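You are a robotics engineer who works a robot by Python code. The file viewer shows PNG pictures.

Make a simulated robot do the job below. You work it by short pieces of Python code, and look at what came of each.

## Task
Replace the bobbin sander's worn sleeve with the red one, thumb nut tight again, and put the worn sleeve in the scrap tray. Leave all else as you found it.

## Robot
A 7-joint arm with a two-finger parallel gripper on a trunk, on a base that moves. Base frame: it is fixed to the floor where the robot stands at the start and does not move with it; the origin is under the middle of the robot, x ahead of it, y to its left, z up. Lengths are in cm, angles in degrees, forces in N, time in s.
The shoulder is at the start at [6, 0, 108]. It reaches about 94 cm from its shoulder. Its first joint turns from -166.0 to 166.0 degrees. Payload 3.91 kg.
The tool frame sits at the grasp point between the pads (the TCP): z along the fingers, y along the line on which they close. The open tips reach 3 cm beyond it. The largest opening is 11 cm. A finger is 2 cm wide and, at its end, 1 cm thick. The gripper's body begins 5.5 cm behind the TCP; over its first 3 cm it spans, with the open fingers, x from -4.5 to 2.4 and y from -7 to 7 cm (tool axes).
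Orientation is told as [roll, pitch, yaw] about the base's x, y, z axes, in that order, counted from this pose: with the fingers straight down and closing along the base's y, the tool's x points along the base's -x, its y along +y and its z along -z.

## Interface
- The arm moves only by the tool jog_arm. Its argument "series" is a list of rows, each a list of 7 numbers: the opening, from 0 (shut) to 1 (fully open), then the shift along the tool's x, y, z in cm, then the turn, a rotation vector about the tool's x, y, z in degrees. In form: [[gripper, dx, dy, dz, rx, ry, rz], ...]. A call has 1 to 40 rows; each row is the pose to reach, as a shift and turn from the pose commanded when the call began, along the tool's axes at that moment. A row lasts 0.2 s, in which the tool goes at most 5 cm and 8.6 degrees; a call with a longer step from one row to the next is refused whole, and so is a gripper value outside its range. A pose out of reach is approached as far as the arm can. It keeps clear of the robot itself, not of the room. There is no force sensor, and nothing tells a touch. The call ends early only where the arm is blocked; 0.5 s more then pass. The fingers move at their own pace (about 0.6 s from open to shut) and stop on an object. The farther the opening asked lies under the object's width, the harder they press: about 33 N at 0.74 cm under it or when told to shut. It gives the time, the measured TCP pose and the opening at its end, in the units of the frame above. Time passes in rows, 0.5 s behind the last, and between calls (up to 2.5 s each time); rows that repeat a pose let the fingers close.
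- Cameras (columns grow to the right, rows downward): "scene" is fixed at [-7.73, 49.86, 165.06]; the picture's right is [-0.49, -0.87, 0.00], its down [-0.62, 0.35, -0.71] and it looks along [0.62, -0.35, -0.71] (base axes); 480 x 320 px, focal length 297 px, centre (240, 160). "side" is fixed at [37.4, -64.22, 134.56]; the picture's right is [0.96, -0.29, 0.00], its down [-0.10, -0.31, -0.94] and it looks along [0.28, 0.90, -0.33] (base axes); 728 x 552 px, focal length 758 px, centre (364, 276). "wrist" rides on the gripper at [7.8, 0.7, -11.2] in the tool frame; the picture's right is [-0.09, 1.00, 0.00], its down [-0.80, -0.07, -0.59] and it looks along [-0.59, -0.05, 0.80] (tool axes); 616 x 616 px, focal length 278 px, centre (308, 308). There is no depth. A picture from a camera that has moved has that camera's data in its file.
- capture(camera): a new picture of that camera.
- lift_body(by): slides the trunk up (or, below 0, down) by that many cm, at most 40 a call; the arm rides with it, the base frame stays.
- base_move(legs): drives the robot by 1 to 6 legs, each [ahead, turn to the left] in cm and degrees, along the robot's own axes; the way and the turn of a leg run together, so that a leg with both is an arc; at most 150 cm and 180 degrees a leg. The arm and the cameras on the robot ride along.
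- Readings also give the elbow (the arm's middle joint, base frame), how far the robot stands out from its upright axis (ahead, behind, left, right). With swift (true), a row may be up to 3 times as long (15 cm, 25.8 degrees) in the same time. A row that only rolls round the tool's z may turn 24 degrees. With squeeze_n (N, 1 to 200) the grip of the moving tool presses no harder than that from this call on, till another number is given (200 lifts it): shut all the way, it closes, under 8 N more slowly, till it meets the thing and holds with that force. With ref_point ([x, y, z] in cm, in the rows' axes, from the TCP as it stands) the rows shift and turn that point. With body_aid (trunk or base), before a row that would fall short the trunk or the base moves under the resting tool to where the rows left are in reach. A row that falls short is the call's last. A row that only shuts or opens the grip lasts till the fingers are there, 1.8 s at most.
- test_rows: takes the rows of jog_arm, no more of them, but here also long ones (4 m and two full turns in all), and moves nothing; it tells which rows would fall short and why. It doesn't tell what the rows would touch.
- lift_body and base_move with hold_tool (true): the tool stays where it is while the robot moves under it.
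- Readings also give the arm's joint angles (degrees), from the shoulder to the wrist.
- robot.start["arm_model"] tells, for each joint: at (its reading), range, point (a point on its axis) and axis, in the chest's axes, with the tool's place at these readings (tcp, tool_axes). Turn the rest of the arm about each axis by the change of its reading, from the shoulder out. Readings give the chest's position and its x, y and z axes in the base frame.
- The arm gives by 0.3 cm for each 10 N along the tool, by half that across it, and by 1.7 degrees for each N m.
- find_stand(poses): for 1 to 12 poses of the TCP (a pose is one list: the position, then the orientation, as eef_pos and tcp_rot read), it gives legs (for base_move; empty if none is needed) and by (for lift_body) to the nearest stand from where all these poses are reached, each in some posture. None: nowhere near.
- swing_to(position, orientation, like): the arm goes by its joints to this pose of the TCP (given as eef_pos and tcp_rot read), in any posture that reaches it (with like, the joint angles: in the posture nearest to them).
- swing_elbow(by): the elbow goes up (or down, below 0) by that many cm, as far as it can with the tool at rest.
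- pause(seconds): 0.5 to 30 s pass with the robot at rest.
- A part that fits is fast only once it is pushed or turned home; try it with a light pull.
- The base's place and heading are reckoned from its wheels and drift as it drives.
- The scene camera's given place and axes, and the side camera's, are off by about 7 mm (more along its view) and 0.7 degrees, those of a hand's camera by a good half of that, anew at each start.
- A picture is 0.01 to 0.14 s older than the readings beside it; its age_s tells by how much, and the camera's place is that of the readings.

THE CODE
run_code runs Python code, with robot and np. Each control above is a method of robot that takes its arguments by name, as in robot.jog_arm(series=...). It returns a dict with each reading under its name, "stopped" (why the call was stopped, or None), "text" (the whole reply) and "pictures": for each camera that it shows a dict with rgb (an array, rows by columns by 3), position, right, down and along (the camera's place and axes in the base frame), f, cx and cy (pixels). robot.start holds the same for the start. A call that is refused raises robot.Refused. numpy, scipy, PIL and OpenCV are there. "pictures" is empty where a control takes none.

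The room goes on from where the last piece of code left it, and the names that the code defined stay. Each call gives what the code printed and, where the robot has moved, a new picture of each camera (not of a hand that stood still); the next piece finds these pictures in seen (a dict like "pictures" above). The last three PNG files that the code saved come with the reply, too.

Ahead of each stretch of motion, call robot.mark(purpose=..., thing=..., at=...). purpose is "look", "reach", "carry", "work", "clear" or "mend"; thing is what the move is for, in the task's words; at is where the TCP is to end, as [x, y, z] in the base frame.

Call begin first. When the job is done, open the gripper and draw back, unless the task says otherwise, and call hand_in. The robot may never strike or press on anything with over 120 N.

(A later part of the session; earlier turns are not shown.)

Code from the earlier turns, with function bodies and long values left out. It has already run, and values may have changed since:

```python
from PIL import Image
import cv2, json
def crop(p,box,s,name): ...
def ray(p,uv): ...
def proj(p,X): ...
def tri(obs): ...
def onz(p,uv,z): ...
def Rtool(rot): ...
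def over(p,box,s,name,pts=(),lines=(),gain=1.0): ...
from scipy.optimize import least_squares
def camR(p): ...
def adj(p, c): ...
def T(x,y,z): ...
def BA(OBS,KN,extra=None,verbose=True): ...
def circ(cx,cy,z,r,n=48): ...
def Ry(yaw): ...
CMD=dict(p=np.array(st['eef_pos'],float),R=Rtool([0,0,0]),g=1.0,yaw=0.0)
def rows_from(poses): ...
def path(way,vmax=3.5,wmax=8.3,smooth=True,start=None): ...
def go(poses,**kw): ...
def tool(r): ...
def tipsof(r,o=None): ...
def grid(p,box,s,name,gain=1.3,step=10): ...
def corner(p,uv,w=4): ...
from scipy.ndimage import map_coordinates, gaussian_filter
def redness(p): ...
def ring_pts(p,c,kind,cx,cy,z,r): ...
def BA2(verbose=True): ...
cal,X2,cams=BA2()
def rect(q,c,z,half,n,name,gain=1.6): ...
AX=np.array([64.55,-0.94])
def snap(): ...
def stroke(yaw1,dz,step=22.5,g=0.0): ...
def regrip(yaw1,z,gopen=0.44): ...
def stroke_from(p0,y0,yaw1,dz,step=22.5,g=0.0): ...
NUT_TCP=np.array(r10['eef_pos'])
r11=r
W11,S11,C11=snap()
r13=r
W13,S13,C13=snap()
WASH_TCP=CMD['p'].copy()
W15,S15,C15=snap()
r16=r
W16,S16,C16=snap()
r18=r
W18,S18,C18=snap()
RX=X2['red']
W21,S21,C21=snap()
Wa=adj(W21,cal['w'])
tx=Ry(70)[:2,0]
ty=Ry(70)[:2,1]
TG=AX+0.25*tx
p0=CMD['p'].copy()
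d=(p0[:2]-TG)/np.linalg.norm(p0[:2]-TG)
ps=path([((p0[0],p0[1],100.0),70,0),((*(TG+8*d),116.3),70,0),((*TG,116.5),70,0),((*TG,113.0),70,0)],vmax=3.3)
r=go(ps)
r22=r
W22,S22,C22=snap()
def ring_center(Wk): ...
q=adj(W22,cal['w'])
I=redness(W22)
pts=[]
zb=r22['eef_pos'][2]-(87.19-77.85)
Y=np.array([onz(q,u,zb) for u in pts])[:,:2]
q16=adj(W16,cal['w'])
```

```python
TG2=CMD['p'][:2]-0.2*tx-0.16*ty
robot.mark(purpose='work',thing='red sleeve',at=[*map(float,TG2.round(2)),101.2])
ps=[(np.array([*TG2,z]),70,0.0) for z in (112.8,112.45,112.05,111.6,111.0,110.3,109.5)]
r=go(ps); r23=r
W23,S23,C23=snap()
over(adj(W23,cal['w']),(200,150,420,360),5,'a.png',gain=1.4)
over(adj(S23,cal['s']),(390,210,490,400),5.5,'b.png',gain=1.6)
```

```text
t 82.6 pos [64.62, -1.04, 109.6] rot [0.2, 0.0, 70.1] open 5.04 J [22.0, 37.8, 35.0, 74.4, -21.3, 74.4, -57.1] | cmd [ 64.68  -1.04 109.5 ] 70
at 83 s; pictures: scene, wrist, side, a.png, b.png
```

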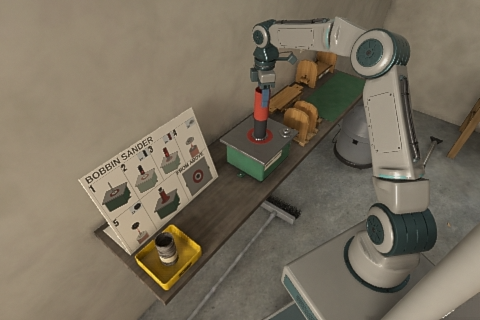

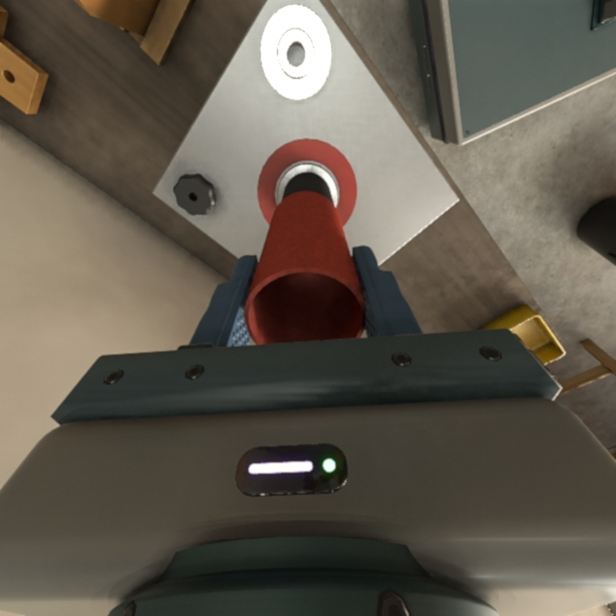

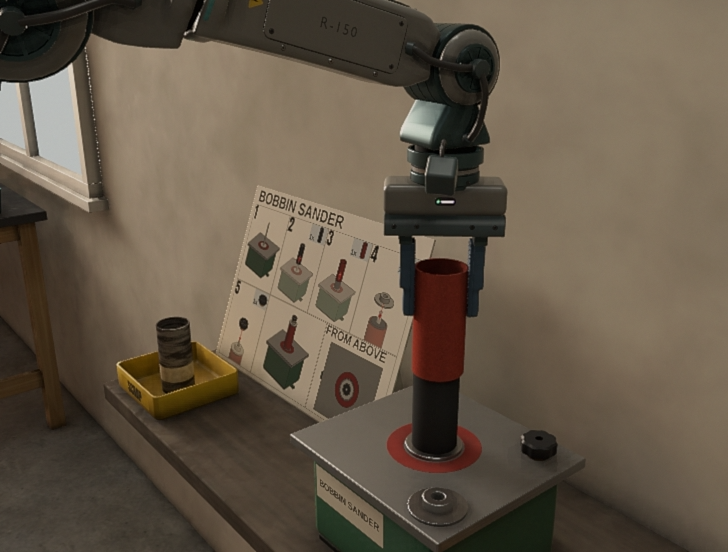

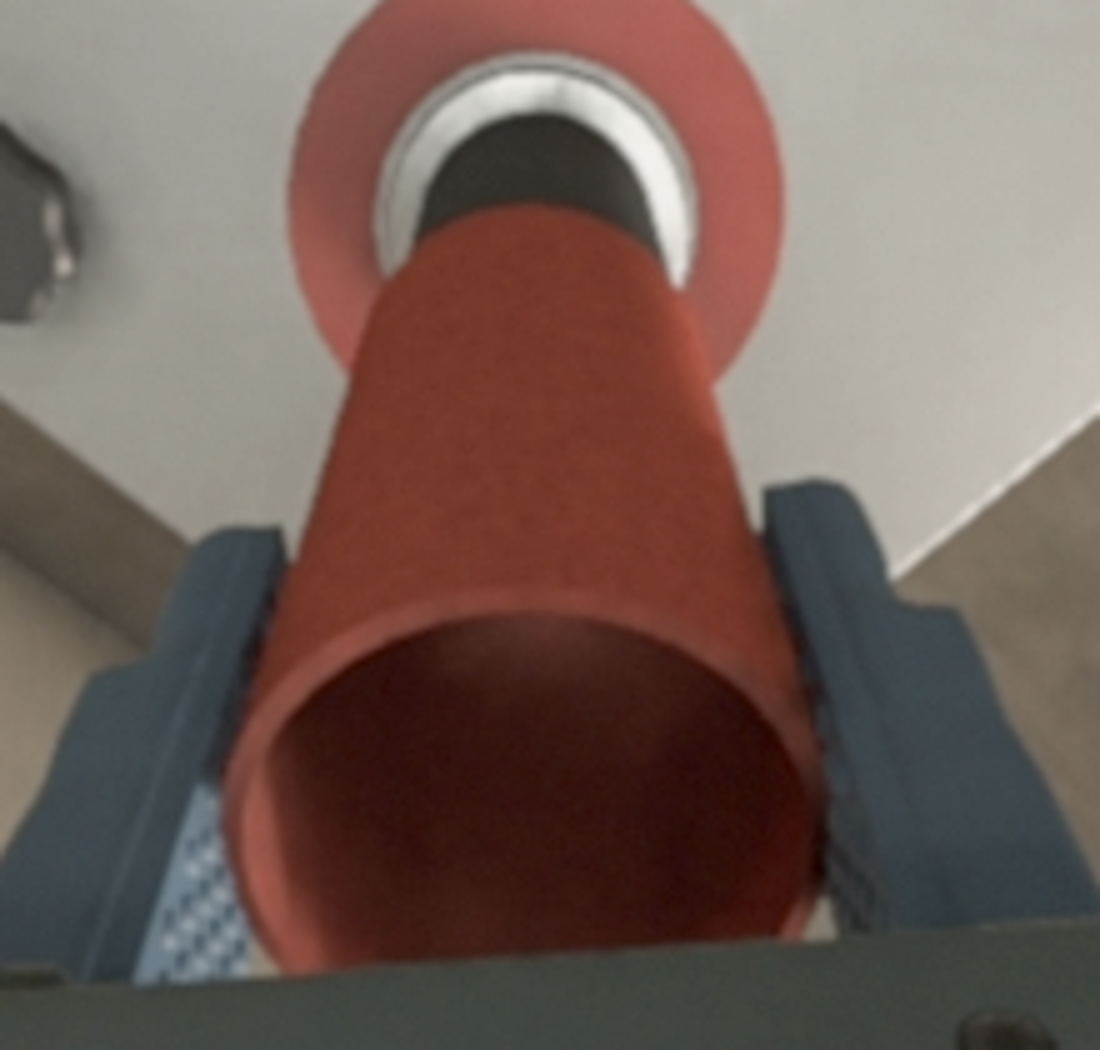

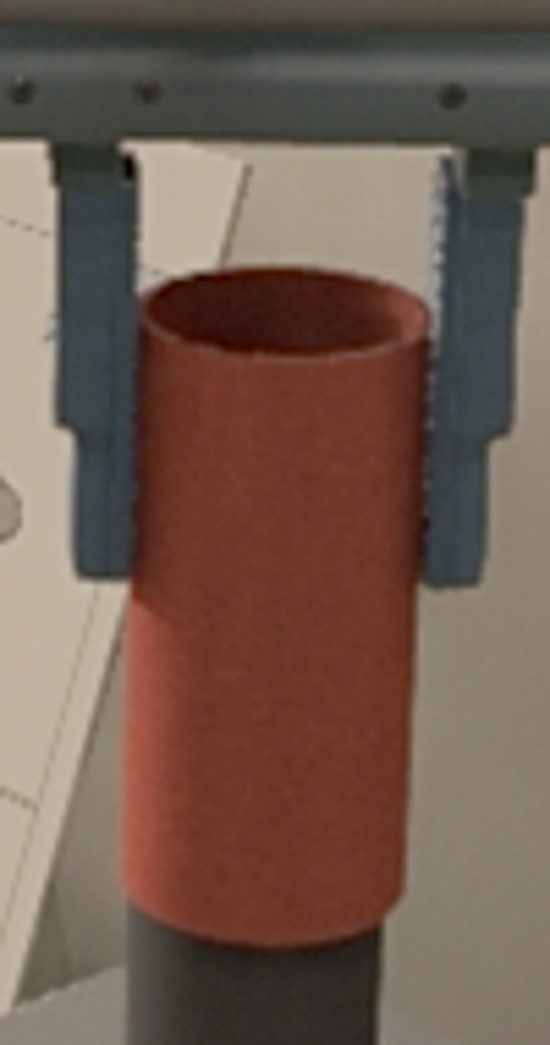

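```python
TG3=TG2+0.09*ty
ps=[(np.array([*TG3,z]),70,0.0) for z in (108.6,107.4,106.2,105.0,103.8,102.7,101.9,101.35,100.95)]
r=go(ps); r24=r
W24,S24,C24=snap()
over(adj(W24,cal['w']),(200,150,420,360),5,'a.png',gain=1.4)
ims=[np.array(Image.fromarray(c['rgb']).crop((390,300,485,475)).resize((570,1050),Image.BICUBIC)) for c in (S16,S24)]
Image.fromarray(np.clip((np.hstack(ims)/255.)**(1/1.6)*255,0,255).astype(np.uint8)).save('c.png')
```

```text
t 84.9 pos [64.61, -1.12, 101.08] rot [0.1, 0.0, 70.1] open 5.04 J [21.3, 42.0, 32.5, 81.5, -23.6, 63.5, -54.9] | cmd [ 64.6   -1.01 100.95] 70
at 85 s; pictures: scene, wrist, side, a.png, c.png
```

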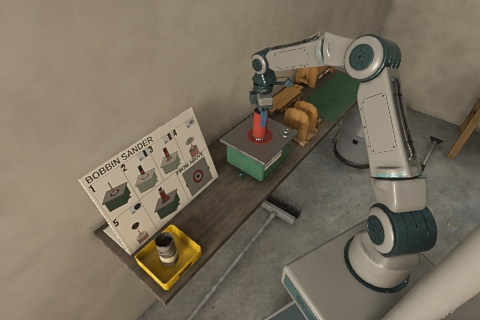

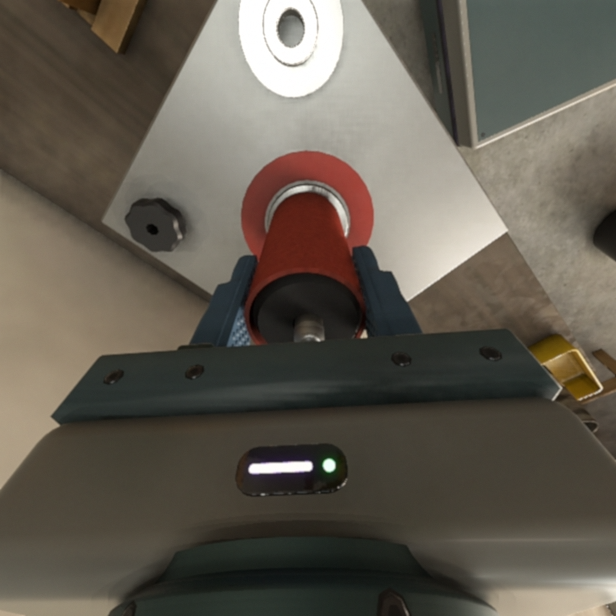

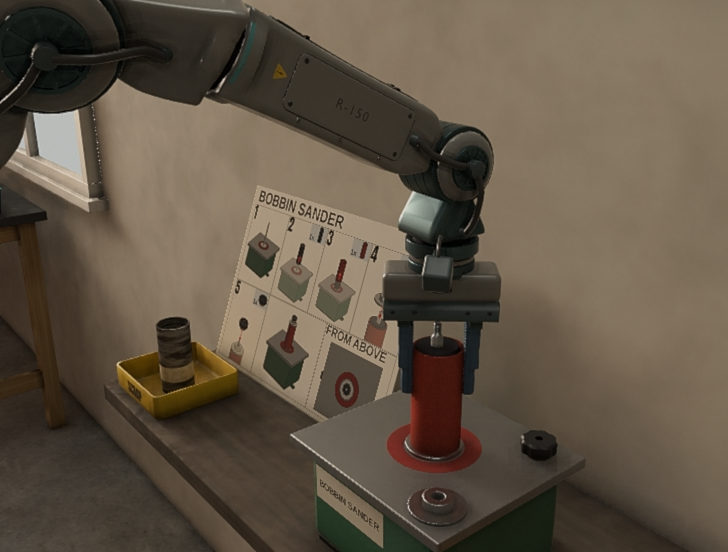

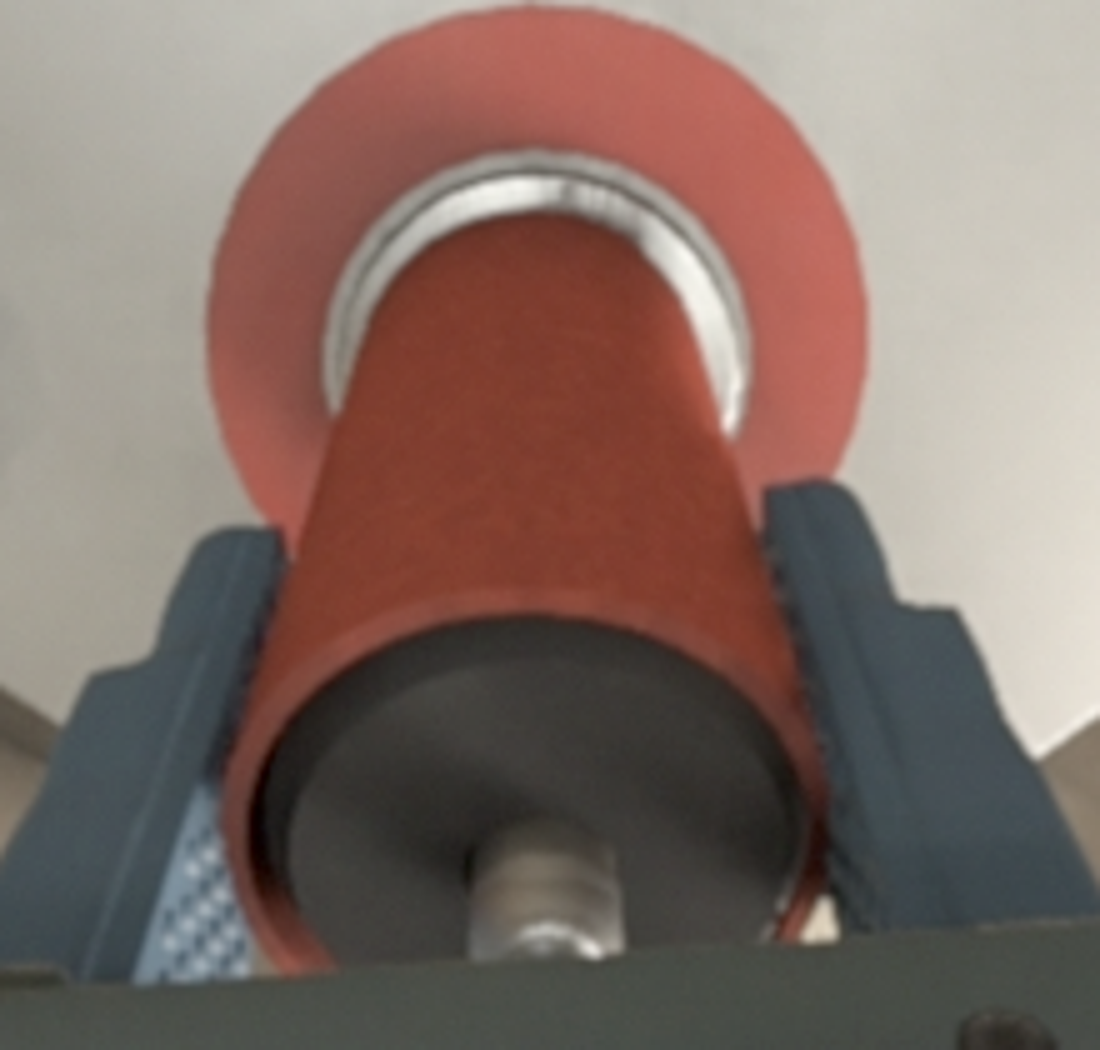

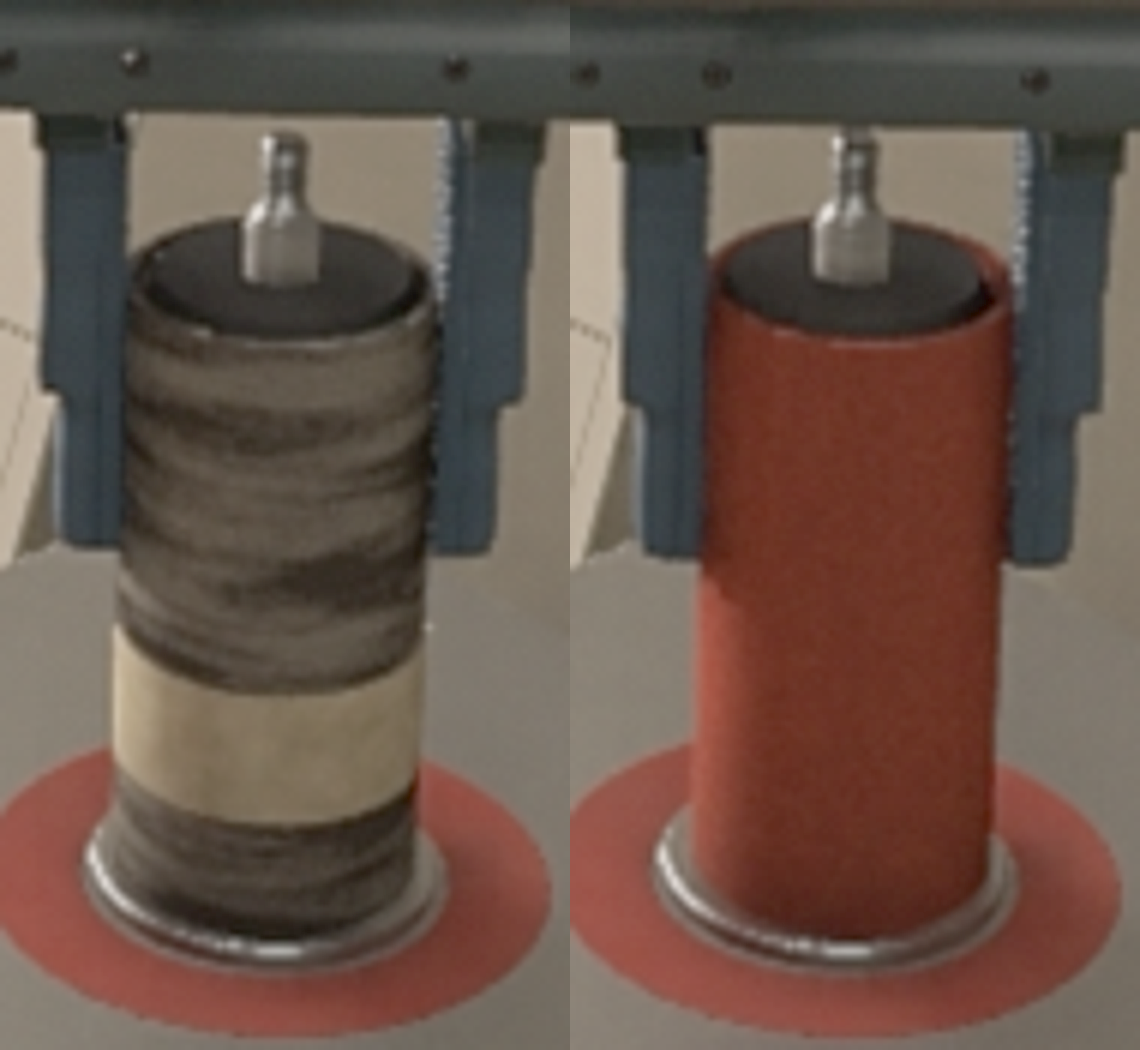

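```python
Sa=adj(S24,cal['s'])
print(onz(Sa,(438,496.2),92.62).round(2), onz(adj(W15,cal['w']),(287,31),92.62).round(2),onz(adj(W18,cal['w']),(296,63),92.62).round(2),onz(adj(W23,cal['w']),(296,54),92.62).round(2),WASH_TCP)
PW2=np.array([60.9,-10.76])
robot.mark(purpose='reach',thing='washer',at=[60.9,-10.76,94.9])
p0=CMD['p'].copy()
ps=[(p0,70,0.68)]
ps+=path([((*(p0[:2]+4.5*tx),102.0),70,0.68),((*PW2,101.5),70,0.48),((*PW2,95.8),70,0.40)],vmax=3.0,start=(p0,70,0.68))
ps+=[(np.array([*PW2,94.92]),70,0.40)]
for p in ps: print(np.round(p[0],2),round(p[2],2))
r=go(ps,squeeze_n=18); r25=r
W25,S25,C25=snap()
over(adj(S25,cal['s']),(395,440,505,550),9,'a.png',gain=1.6)
over(adj(W25,cal['w']),(220,190,400,350),6,'c.png',lines=[circ(*PW2,92.62,1.4)],gain=1.2)
```

```text
[ 60.91 -10.74  92.62] [ 60.98 -10.91  92.62] [ 60.9  -10.95  92.62] [ 60.96 -10.95  92.62] [ 60.8896 -10.7734  94.88  ]
[ 64.6   -1.01 100.95] 0.68
[ 64.22  -2.04 101.21] 0.68
[ 63.3   -4.56 101.78] 0.67
[ 62.3   -7.18 101.82] 0.61
[ 61.3   -9.73 101.5 ] 0.52
[ 60.9  -10.76  99.68] 0.45
[ 60.9  -10.76  96.92] 0.42
[ 60.9  -10.76  95.8 ] 0.4
[ 60.9  -10.76  94.92] 0.4
t 87.5 pos [60.97, -10.78, 94.96] rot [0.2, 0.0, 70.1] open 4.45 J [31.9, 42.9, 30.8, 91.1, -25.7, 53.4, -62.3] | cmd [ 60.9  -10.76  94.92] 70
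at 88 s; pictures: scene, wrist, side, a.png, c.png
```

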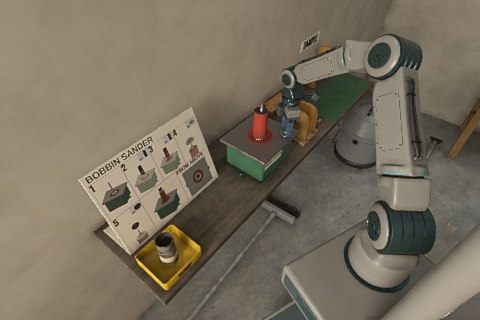

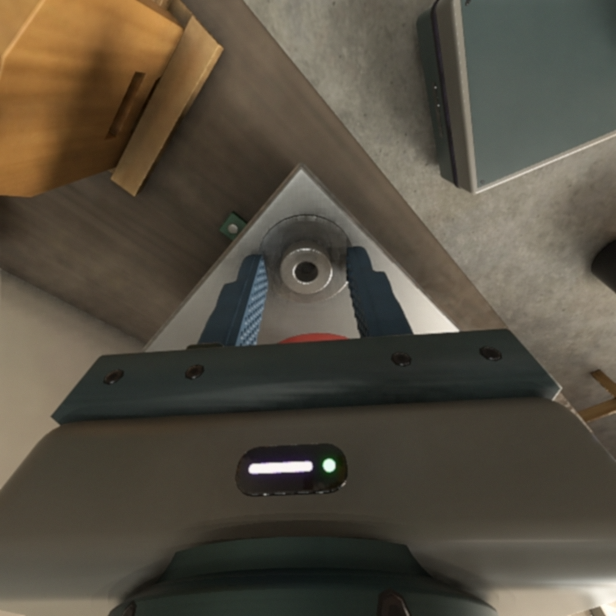

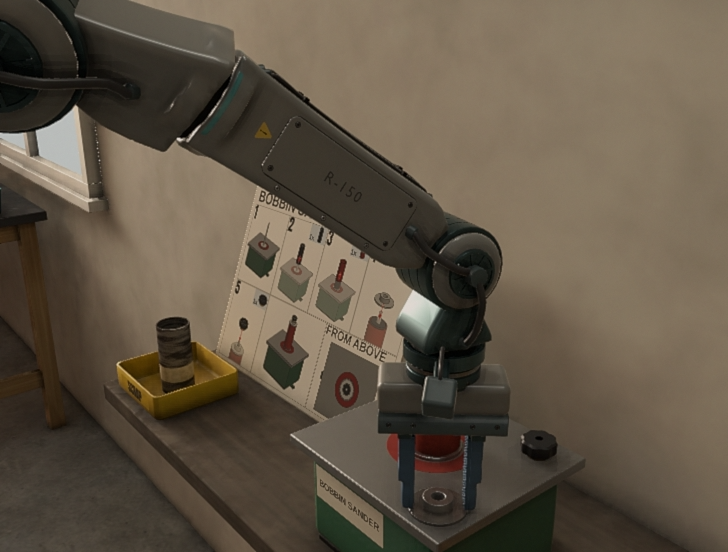

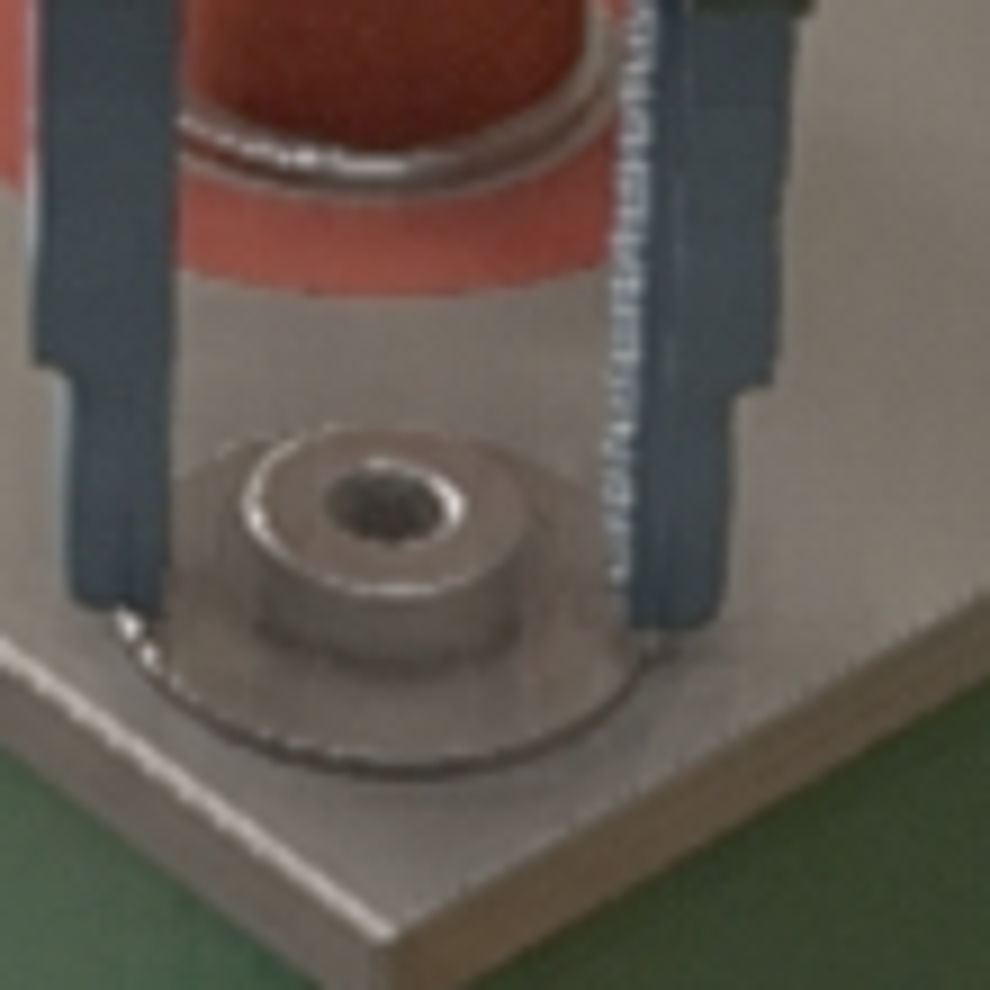

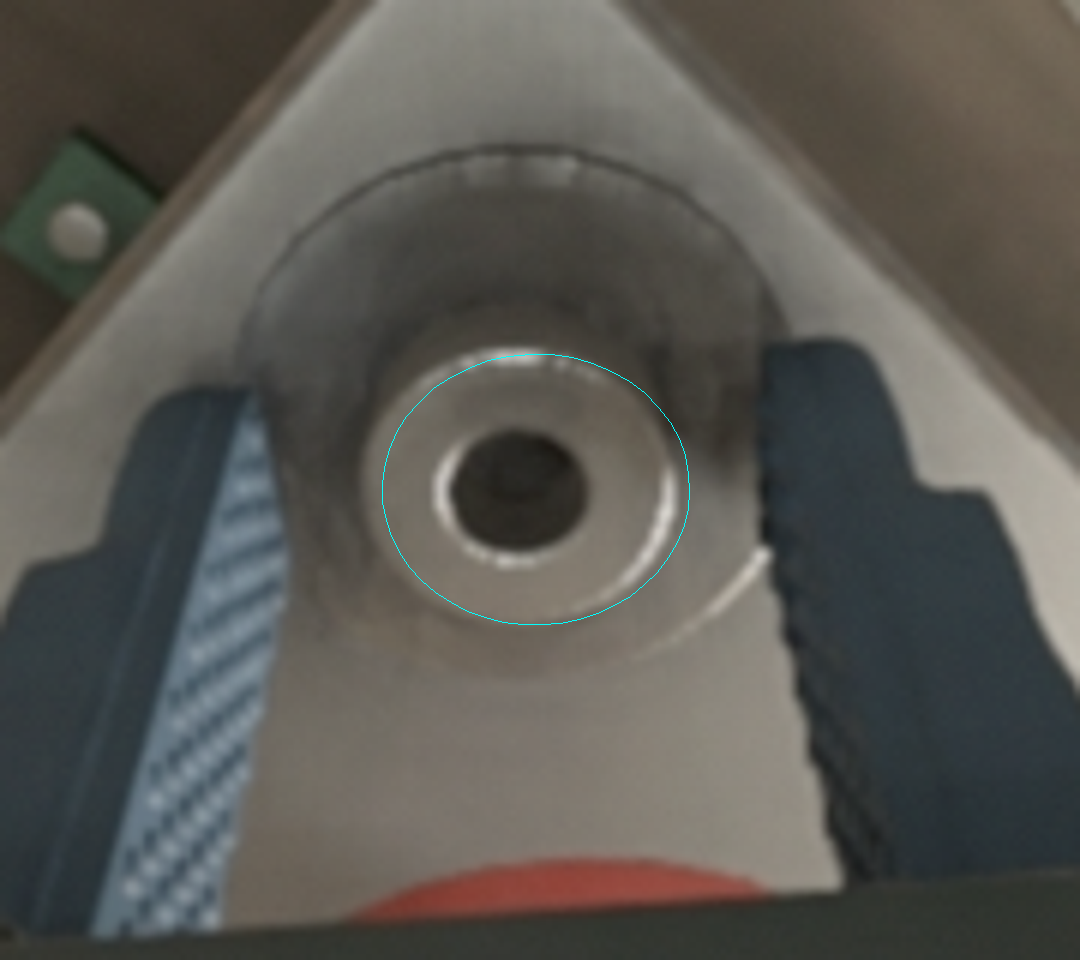

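```python
p0=CMD['p'].copy()
r=go([(p0,70,0.0)]); r26=r
assert 2.5<r['opening']<2.95
robot.mark(purpose='carry',thing='washer',at=[64.55,-0.94,106.4])
TG=AX-0.03*tx
ps=path([((*PW2,110.5),70,0),((*TG,110.8),70,0),((*TG,109.3),70,0)],vmax=3.2)
for p in ps: print(np.round(p[0],2),round(np.linalg.norm(p[0][:2]-AX),1))
r=go(ps); r27=r
W27,S27,C27=snap()
Sa=adj(S27,cal['s'])
over(Sa,(395,275,485,365),12,'b.png',lines=[circ(*AX,r['eef_pos'][2]-2.33,1.4),circ(*AX,r['eef_pos'][2]-3.6,2.75)],gain=1.6)
c=ring_center(W27)[0]; print(c)
over(adj(W27,cal['w']),(220,170,400,330),6,'c.png',lines=[circ(*c[:2],r['eef_pos'][2]-2.33,1.4),circ(*c[:2],r['eef_pos'][2]-2.33,.65),circ(*c[:2],105.25,.4)],gain=1.5)
```

```text
t 88.7 pos [60.96, -10.81, 94.92] rot [0.2, 0.0, 70.1] open 2.68 J [31.9, 42.9, 30.8, 91.1, -25.7, 53.4, -62.4] | cmd [ 60.9  -10.76  94.92] 70
[ 60.9  -10.76  96.21] 10.5
[ 60.9  -10.76  99.29] 10.5
[ 60.9  -10.76 102.43] 10.5
[ 60.9  -10.76 105.57] 10.5
[ 60.9  -10.76 108.71] 10.5
[ 61.39  -9.44 110.49] 9.1
[ 62.47  -6.54 110.63] 6.0
[ 63.56  -3.6  110.72] 2.8
[ 64.44  -1.25 110.22] 0.3
[ 64.56  -0.91 109.3 ] 0.0
t 91.1 pos [64.44, -0.85, 109.33] rot [0.2, 0.0, 70.1] open 2.68 J [22.1, 37.7, 35.3, 75.1, -21.4, 74.0, -56.7] | cmd [ 64.56  -0.91 109.3 ] 70.0
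[64.50802348 -0.95417378  4.99119412]
at 91 s; pictures: scene, wrist, side, b.png, c.png
```

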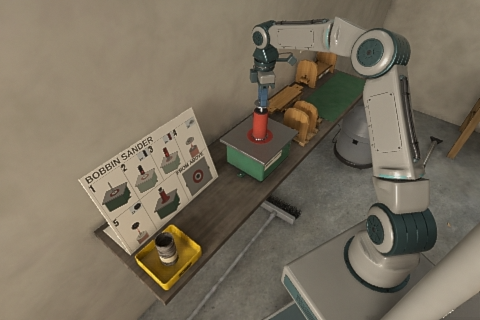

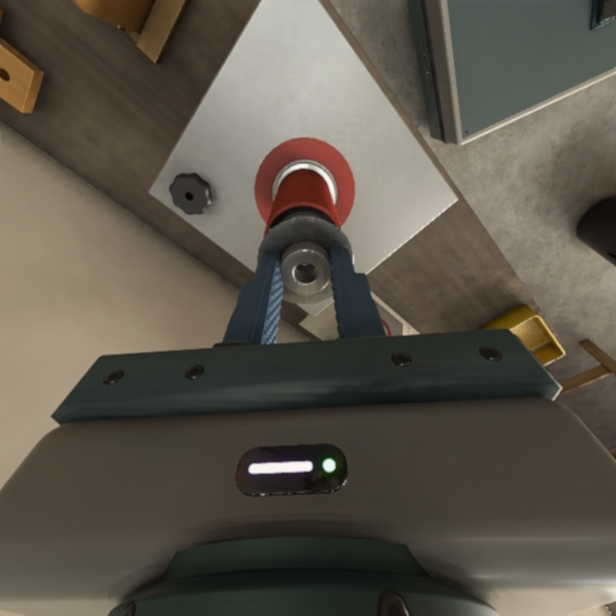

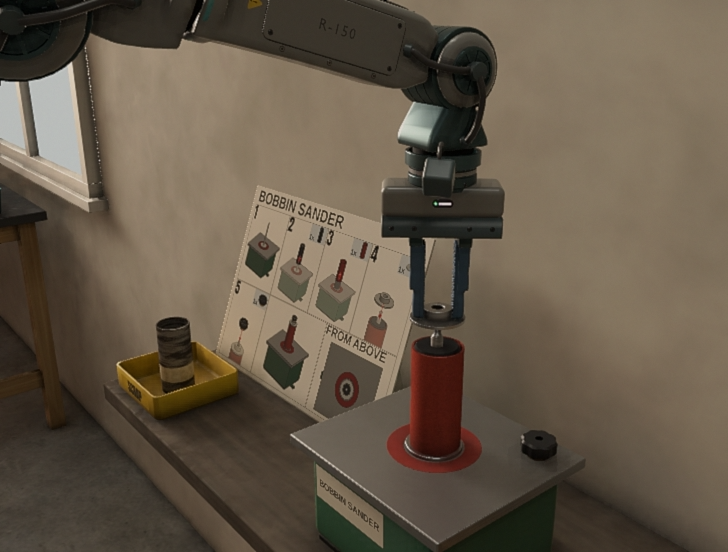

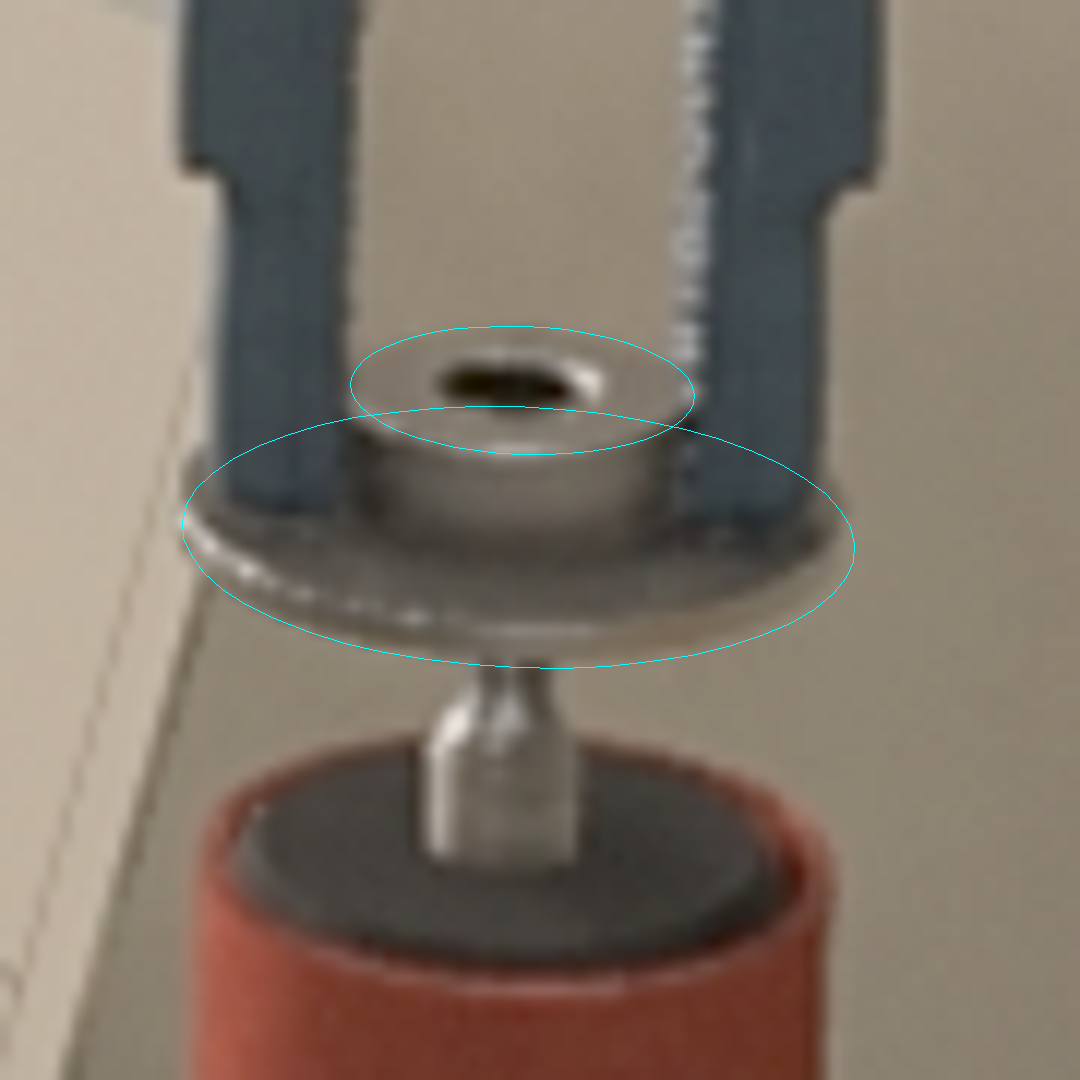

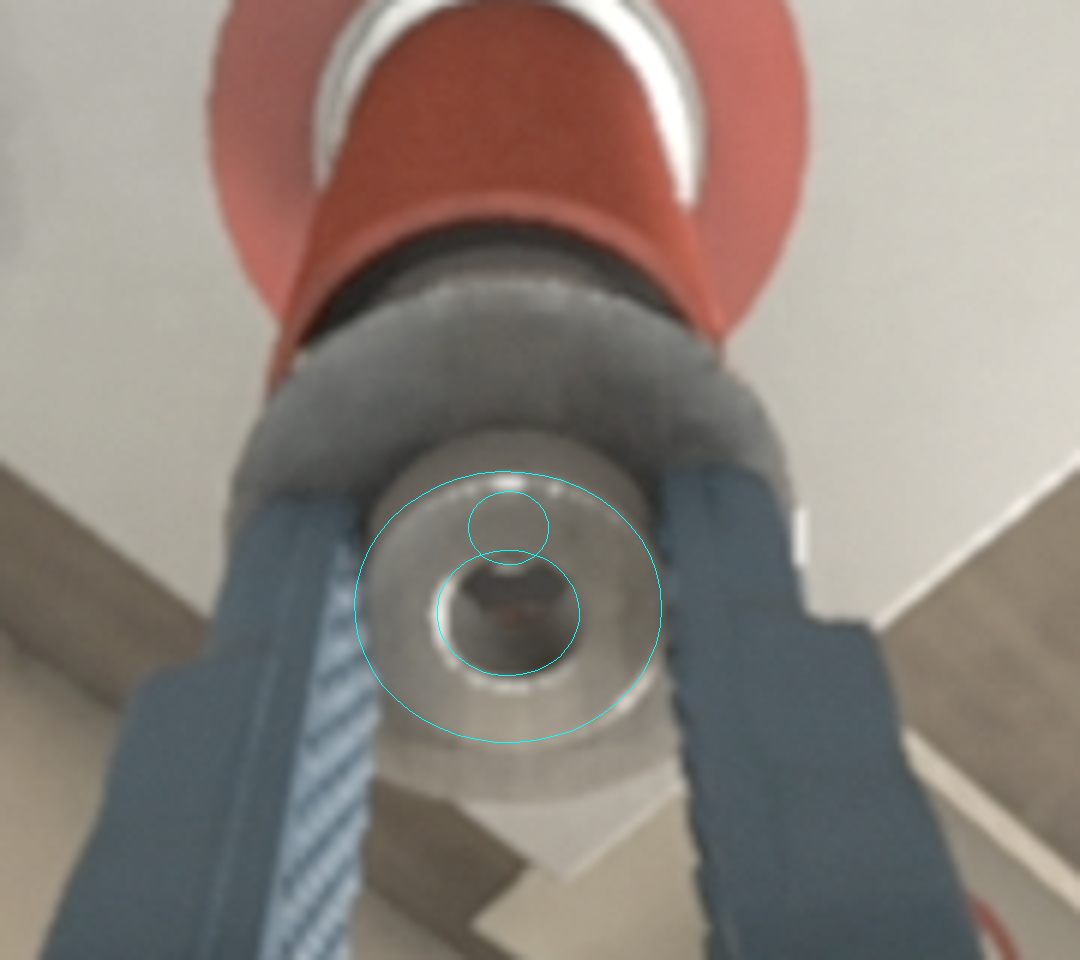

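```python
TG=CMD['p'][:2]+0.03*tx-0.03*ty
ps=[(np.array([*TG,z]),70,0.0) for z in (108.8,108.2,107.7,107.2,106.7,106.3)]
r=go(ps); r28=r
W28,S28,C28=snap()
ims=[np.array(Image.fromarray(c['rgb']).crop((400,300,475,375)).resize((600,600),Image.BICUBIC)) for c in (S11,S28)]
Image.fromarray(np.clip((np.hstack(ims)/255.)**(1/1.6)*255,0,255).astype(np.uint8)).save('b.png')
over(adj(W28,cal['w']),(220,170,400,330),6,'c.png',gain=1.5)
Sa=adj(S28,cal['s'])
print('nut',onz(Sa,(490+491/10,400+383/10),93.37).round(2),NUT_TCP)
for Wk in (W11,W13,W23,W27,W28):
    q=adj(Wk,cal['w']); u=proj(q,[*NUT_TCP[:2],93.37]); g=cv2.GaussianBlur(Wk['rgb'].astype(np.float32).sum(2),(0,0),1.2)
    x0,y0=int(u[0])-6,int(u[1])-6; sub=g[y0:y0+13,x0:x0+13]; w=np.clip(np.percentile(sub,50)-sub-10,0,None); yy,xx=np.mgrid[:13,:13]
    uv=(x0+.5+(w*xx).sum()/w.sum(),y0+.5+(w*yy).sum()/w.sum()); print((onz(q,uv,93.37)[:2]-ring_center(Wk)[0][:2]+AX).round(2))
```

```text
t 92.6 pos [64.64, -0.92, 106.59] rot [0.3, -0.2, 70.1] open 2.67 J [22.0, 39.2, 34.5, 77.3, -22.1, 70.5, -56.2] | cmd [ 64.58  -0.95 106.3 ] 70
nut [74.01 -5.82 93.37] [74.1  -5.84 94.88]
[74.1  -5.92]
[74.06 -5.91]
[74.06 -5.9 ]
[74.09 -5.9 ]
[74.08 -5.89]
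at 93 s; pictures: scene, wrist, side, b.png, c.png
```

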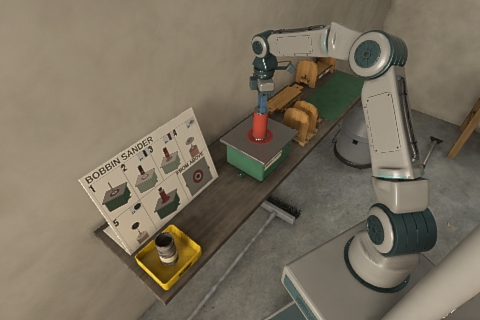

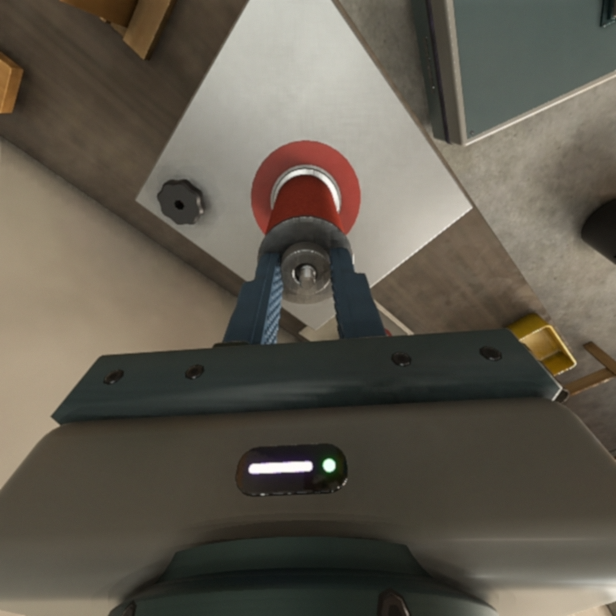

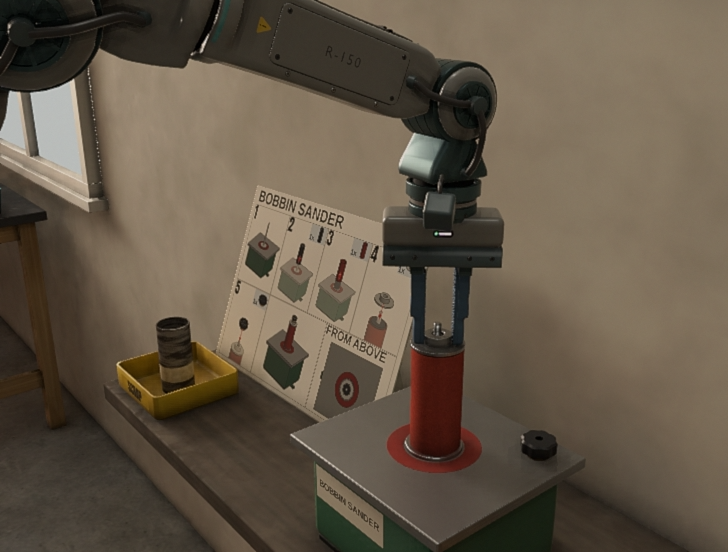

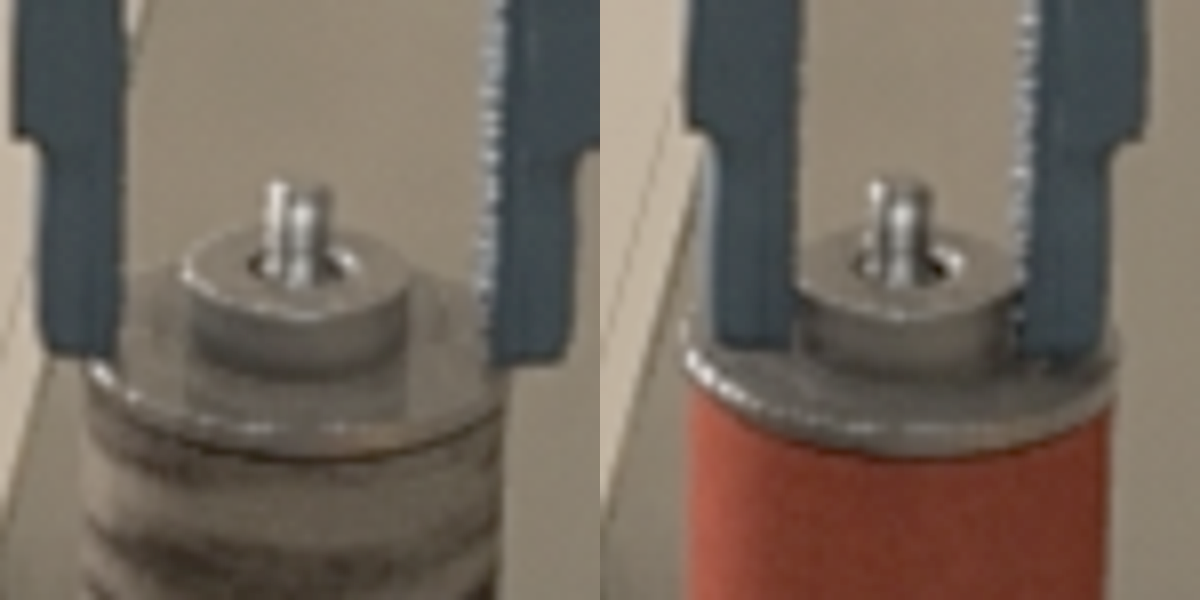

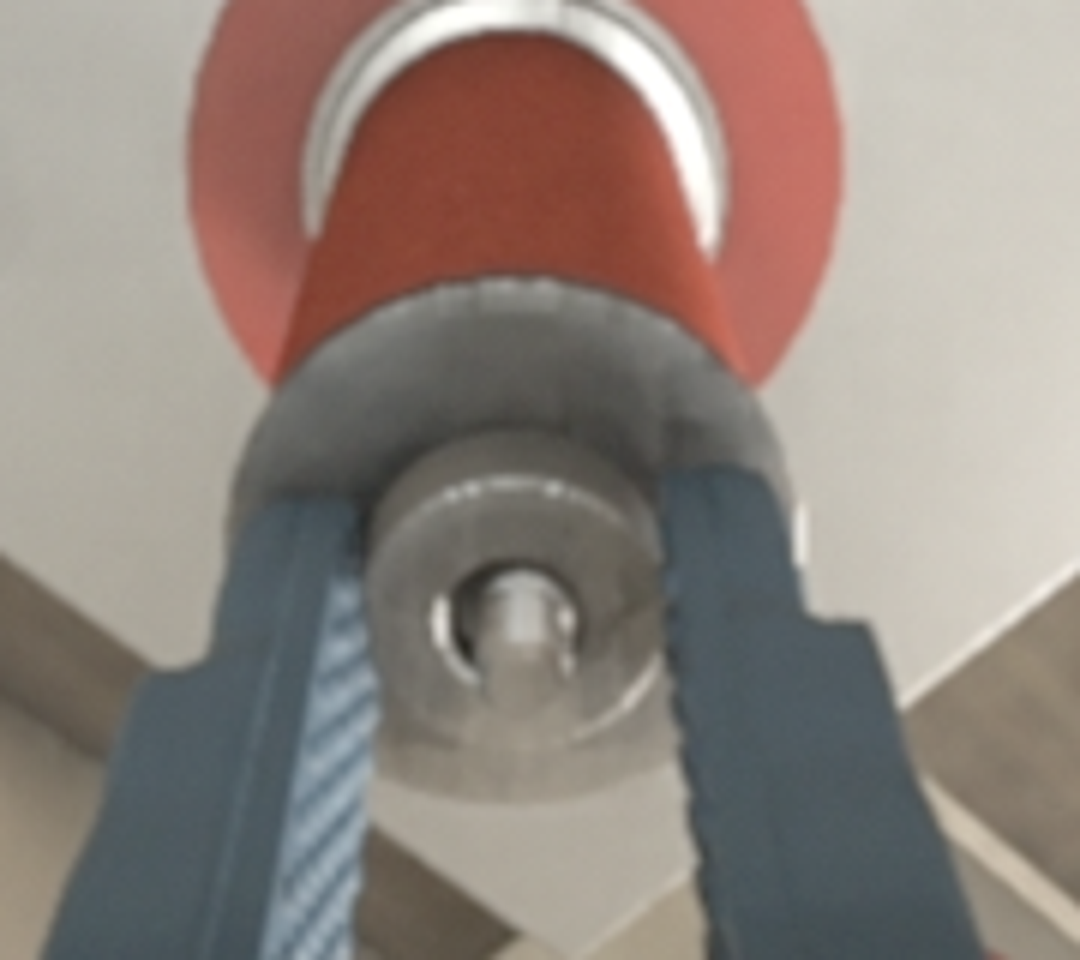

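```python
PN2=np.array([74.05,-5.88])
robot.mark(purpose='reach',thing='thumb nut',at=[74.05,-5.88,94.85])
p0=CMD['p'].copy()
ps=[(p0,70,0.40)]
ps+=path([((p0[0],p0[1],110.0),74,0.42),((*PN2,110.0),140,0.46),((*PN2,103.5),157.5,0.46),((*PN2,95.8),157.5,0.46)],vmax=3.3,start=(p0,70,0.40))
ps+=[(np.array([*PN2,94.85]),157.5,0.46)]
for p in ps: print(np.round(p[0],2),round(p[1],1))
r=go(ps,squeeze_n=200); r29=r
W29,S29,C29=snap()
over(adj(W29,cal['w']),(220,190,400,350),6,'c.png',gain=1.5)
over(adj(S29,cal['s']),(390,280,600,490),5,'a.png',gain=1.6)
```

```text
[ 64.58  -0.95 106.3 ] 70
[ 64.58  -0.95 107.63] 71.4
[ 64.93  -1.13 109.82] 76.3
[ 66.03  -1.71 110.  ] 84.1
[ 67.2   -2.32 110.  ] 92.3
[ 68.37  -2.92 110.  ] 100.4
[ 69.54  -3.53 110.  ] 108.6
[ 70.71  -4.14 110.  ] 116.7
[ 71.88  -4.75 110.  ] 124.9
[ 73.04  -5.36 110.  ] 133.0
[ 73.94  -5.82 109.3 ] 141.1
[ 74.05  -5.88 106.55] 149.3
[ 74.05  -5.88 103.5 ] 156.2
[ 74.05  -5.88 100.29] 157.5
[74.05 -5.88 97.13] 157.5
[74.05 -5.88 95.8 ] 157.5
[74.05 -5.88 94.85] 157.5
t 96.8 pos [73.95, -5.97, 94.95] rot [-0.2, 0.0, 157.3] open 4.99 J [22.7, 64.7, 44.3, 53.3, -40.8, 74.6, -144.7] | cmd [74.05 -5.88 94.85] 157.5
at 97 s; pictures: scene, wrist, side, c.png, a.png
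```

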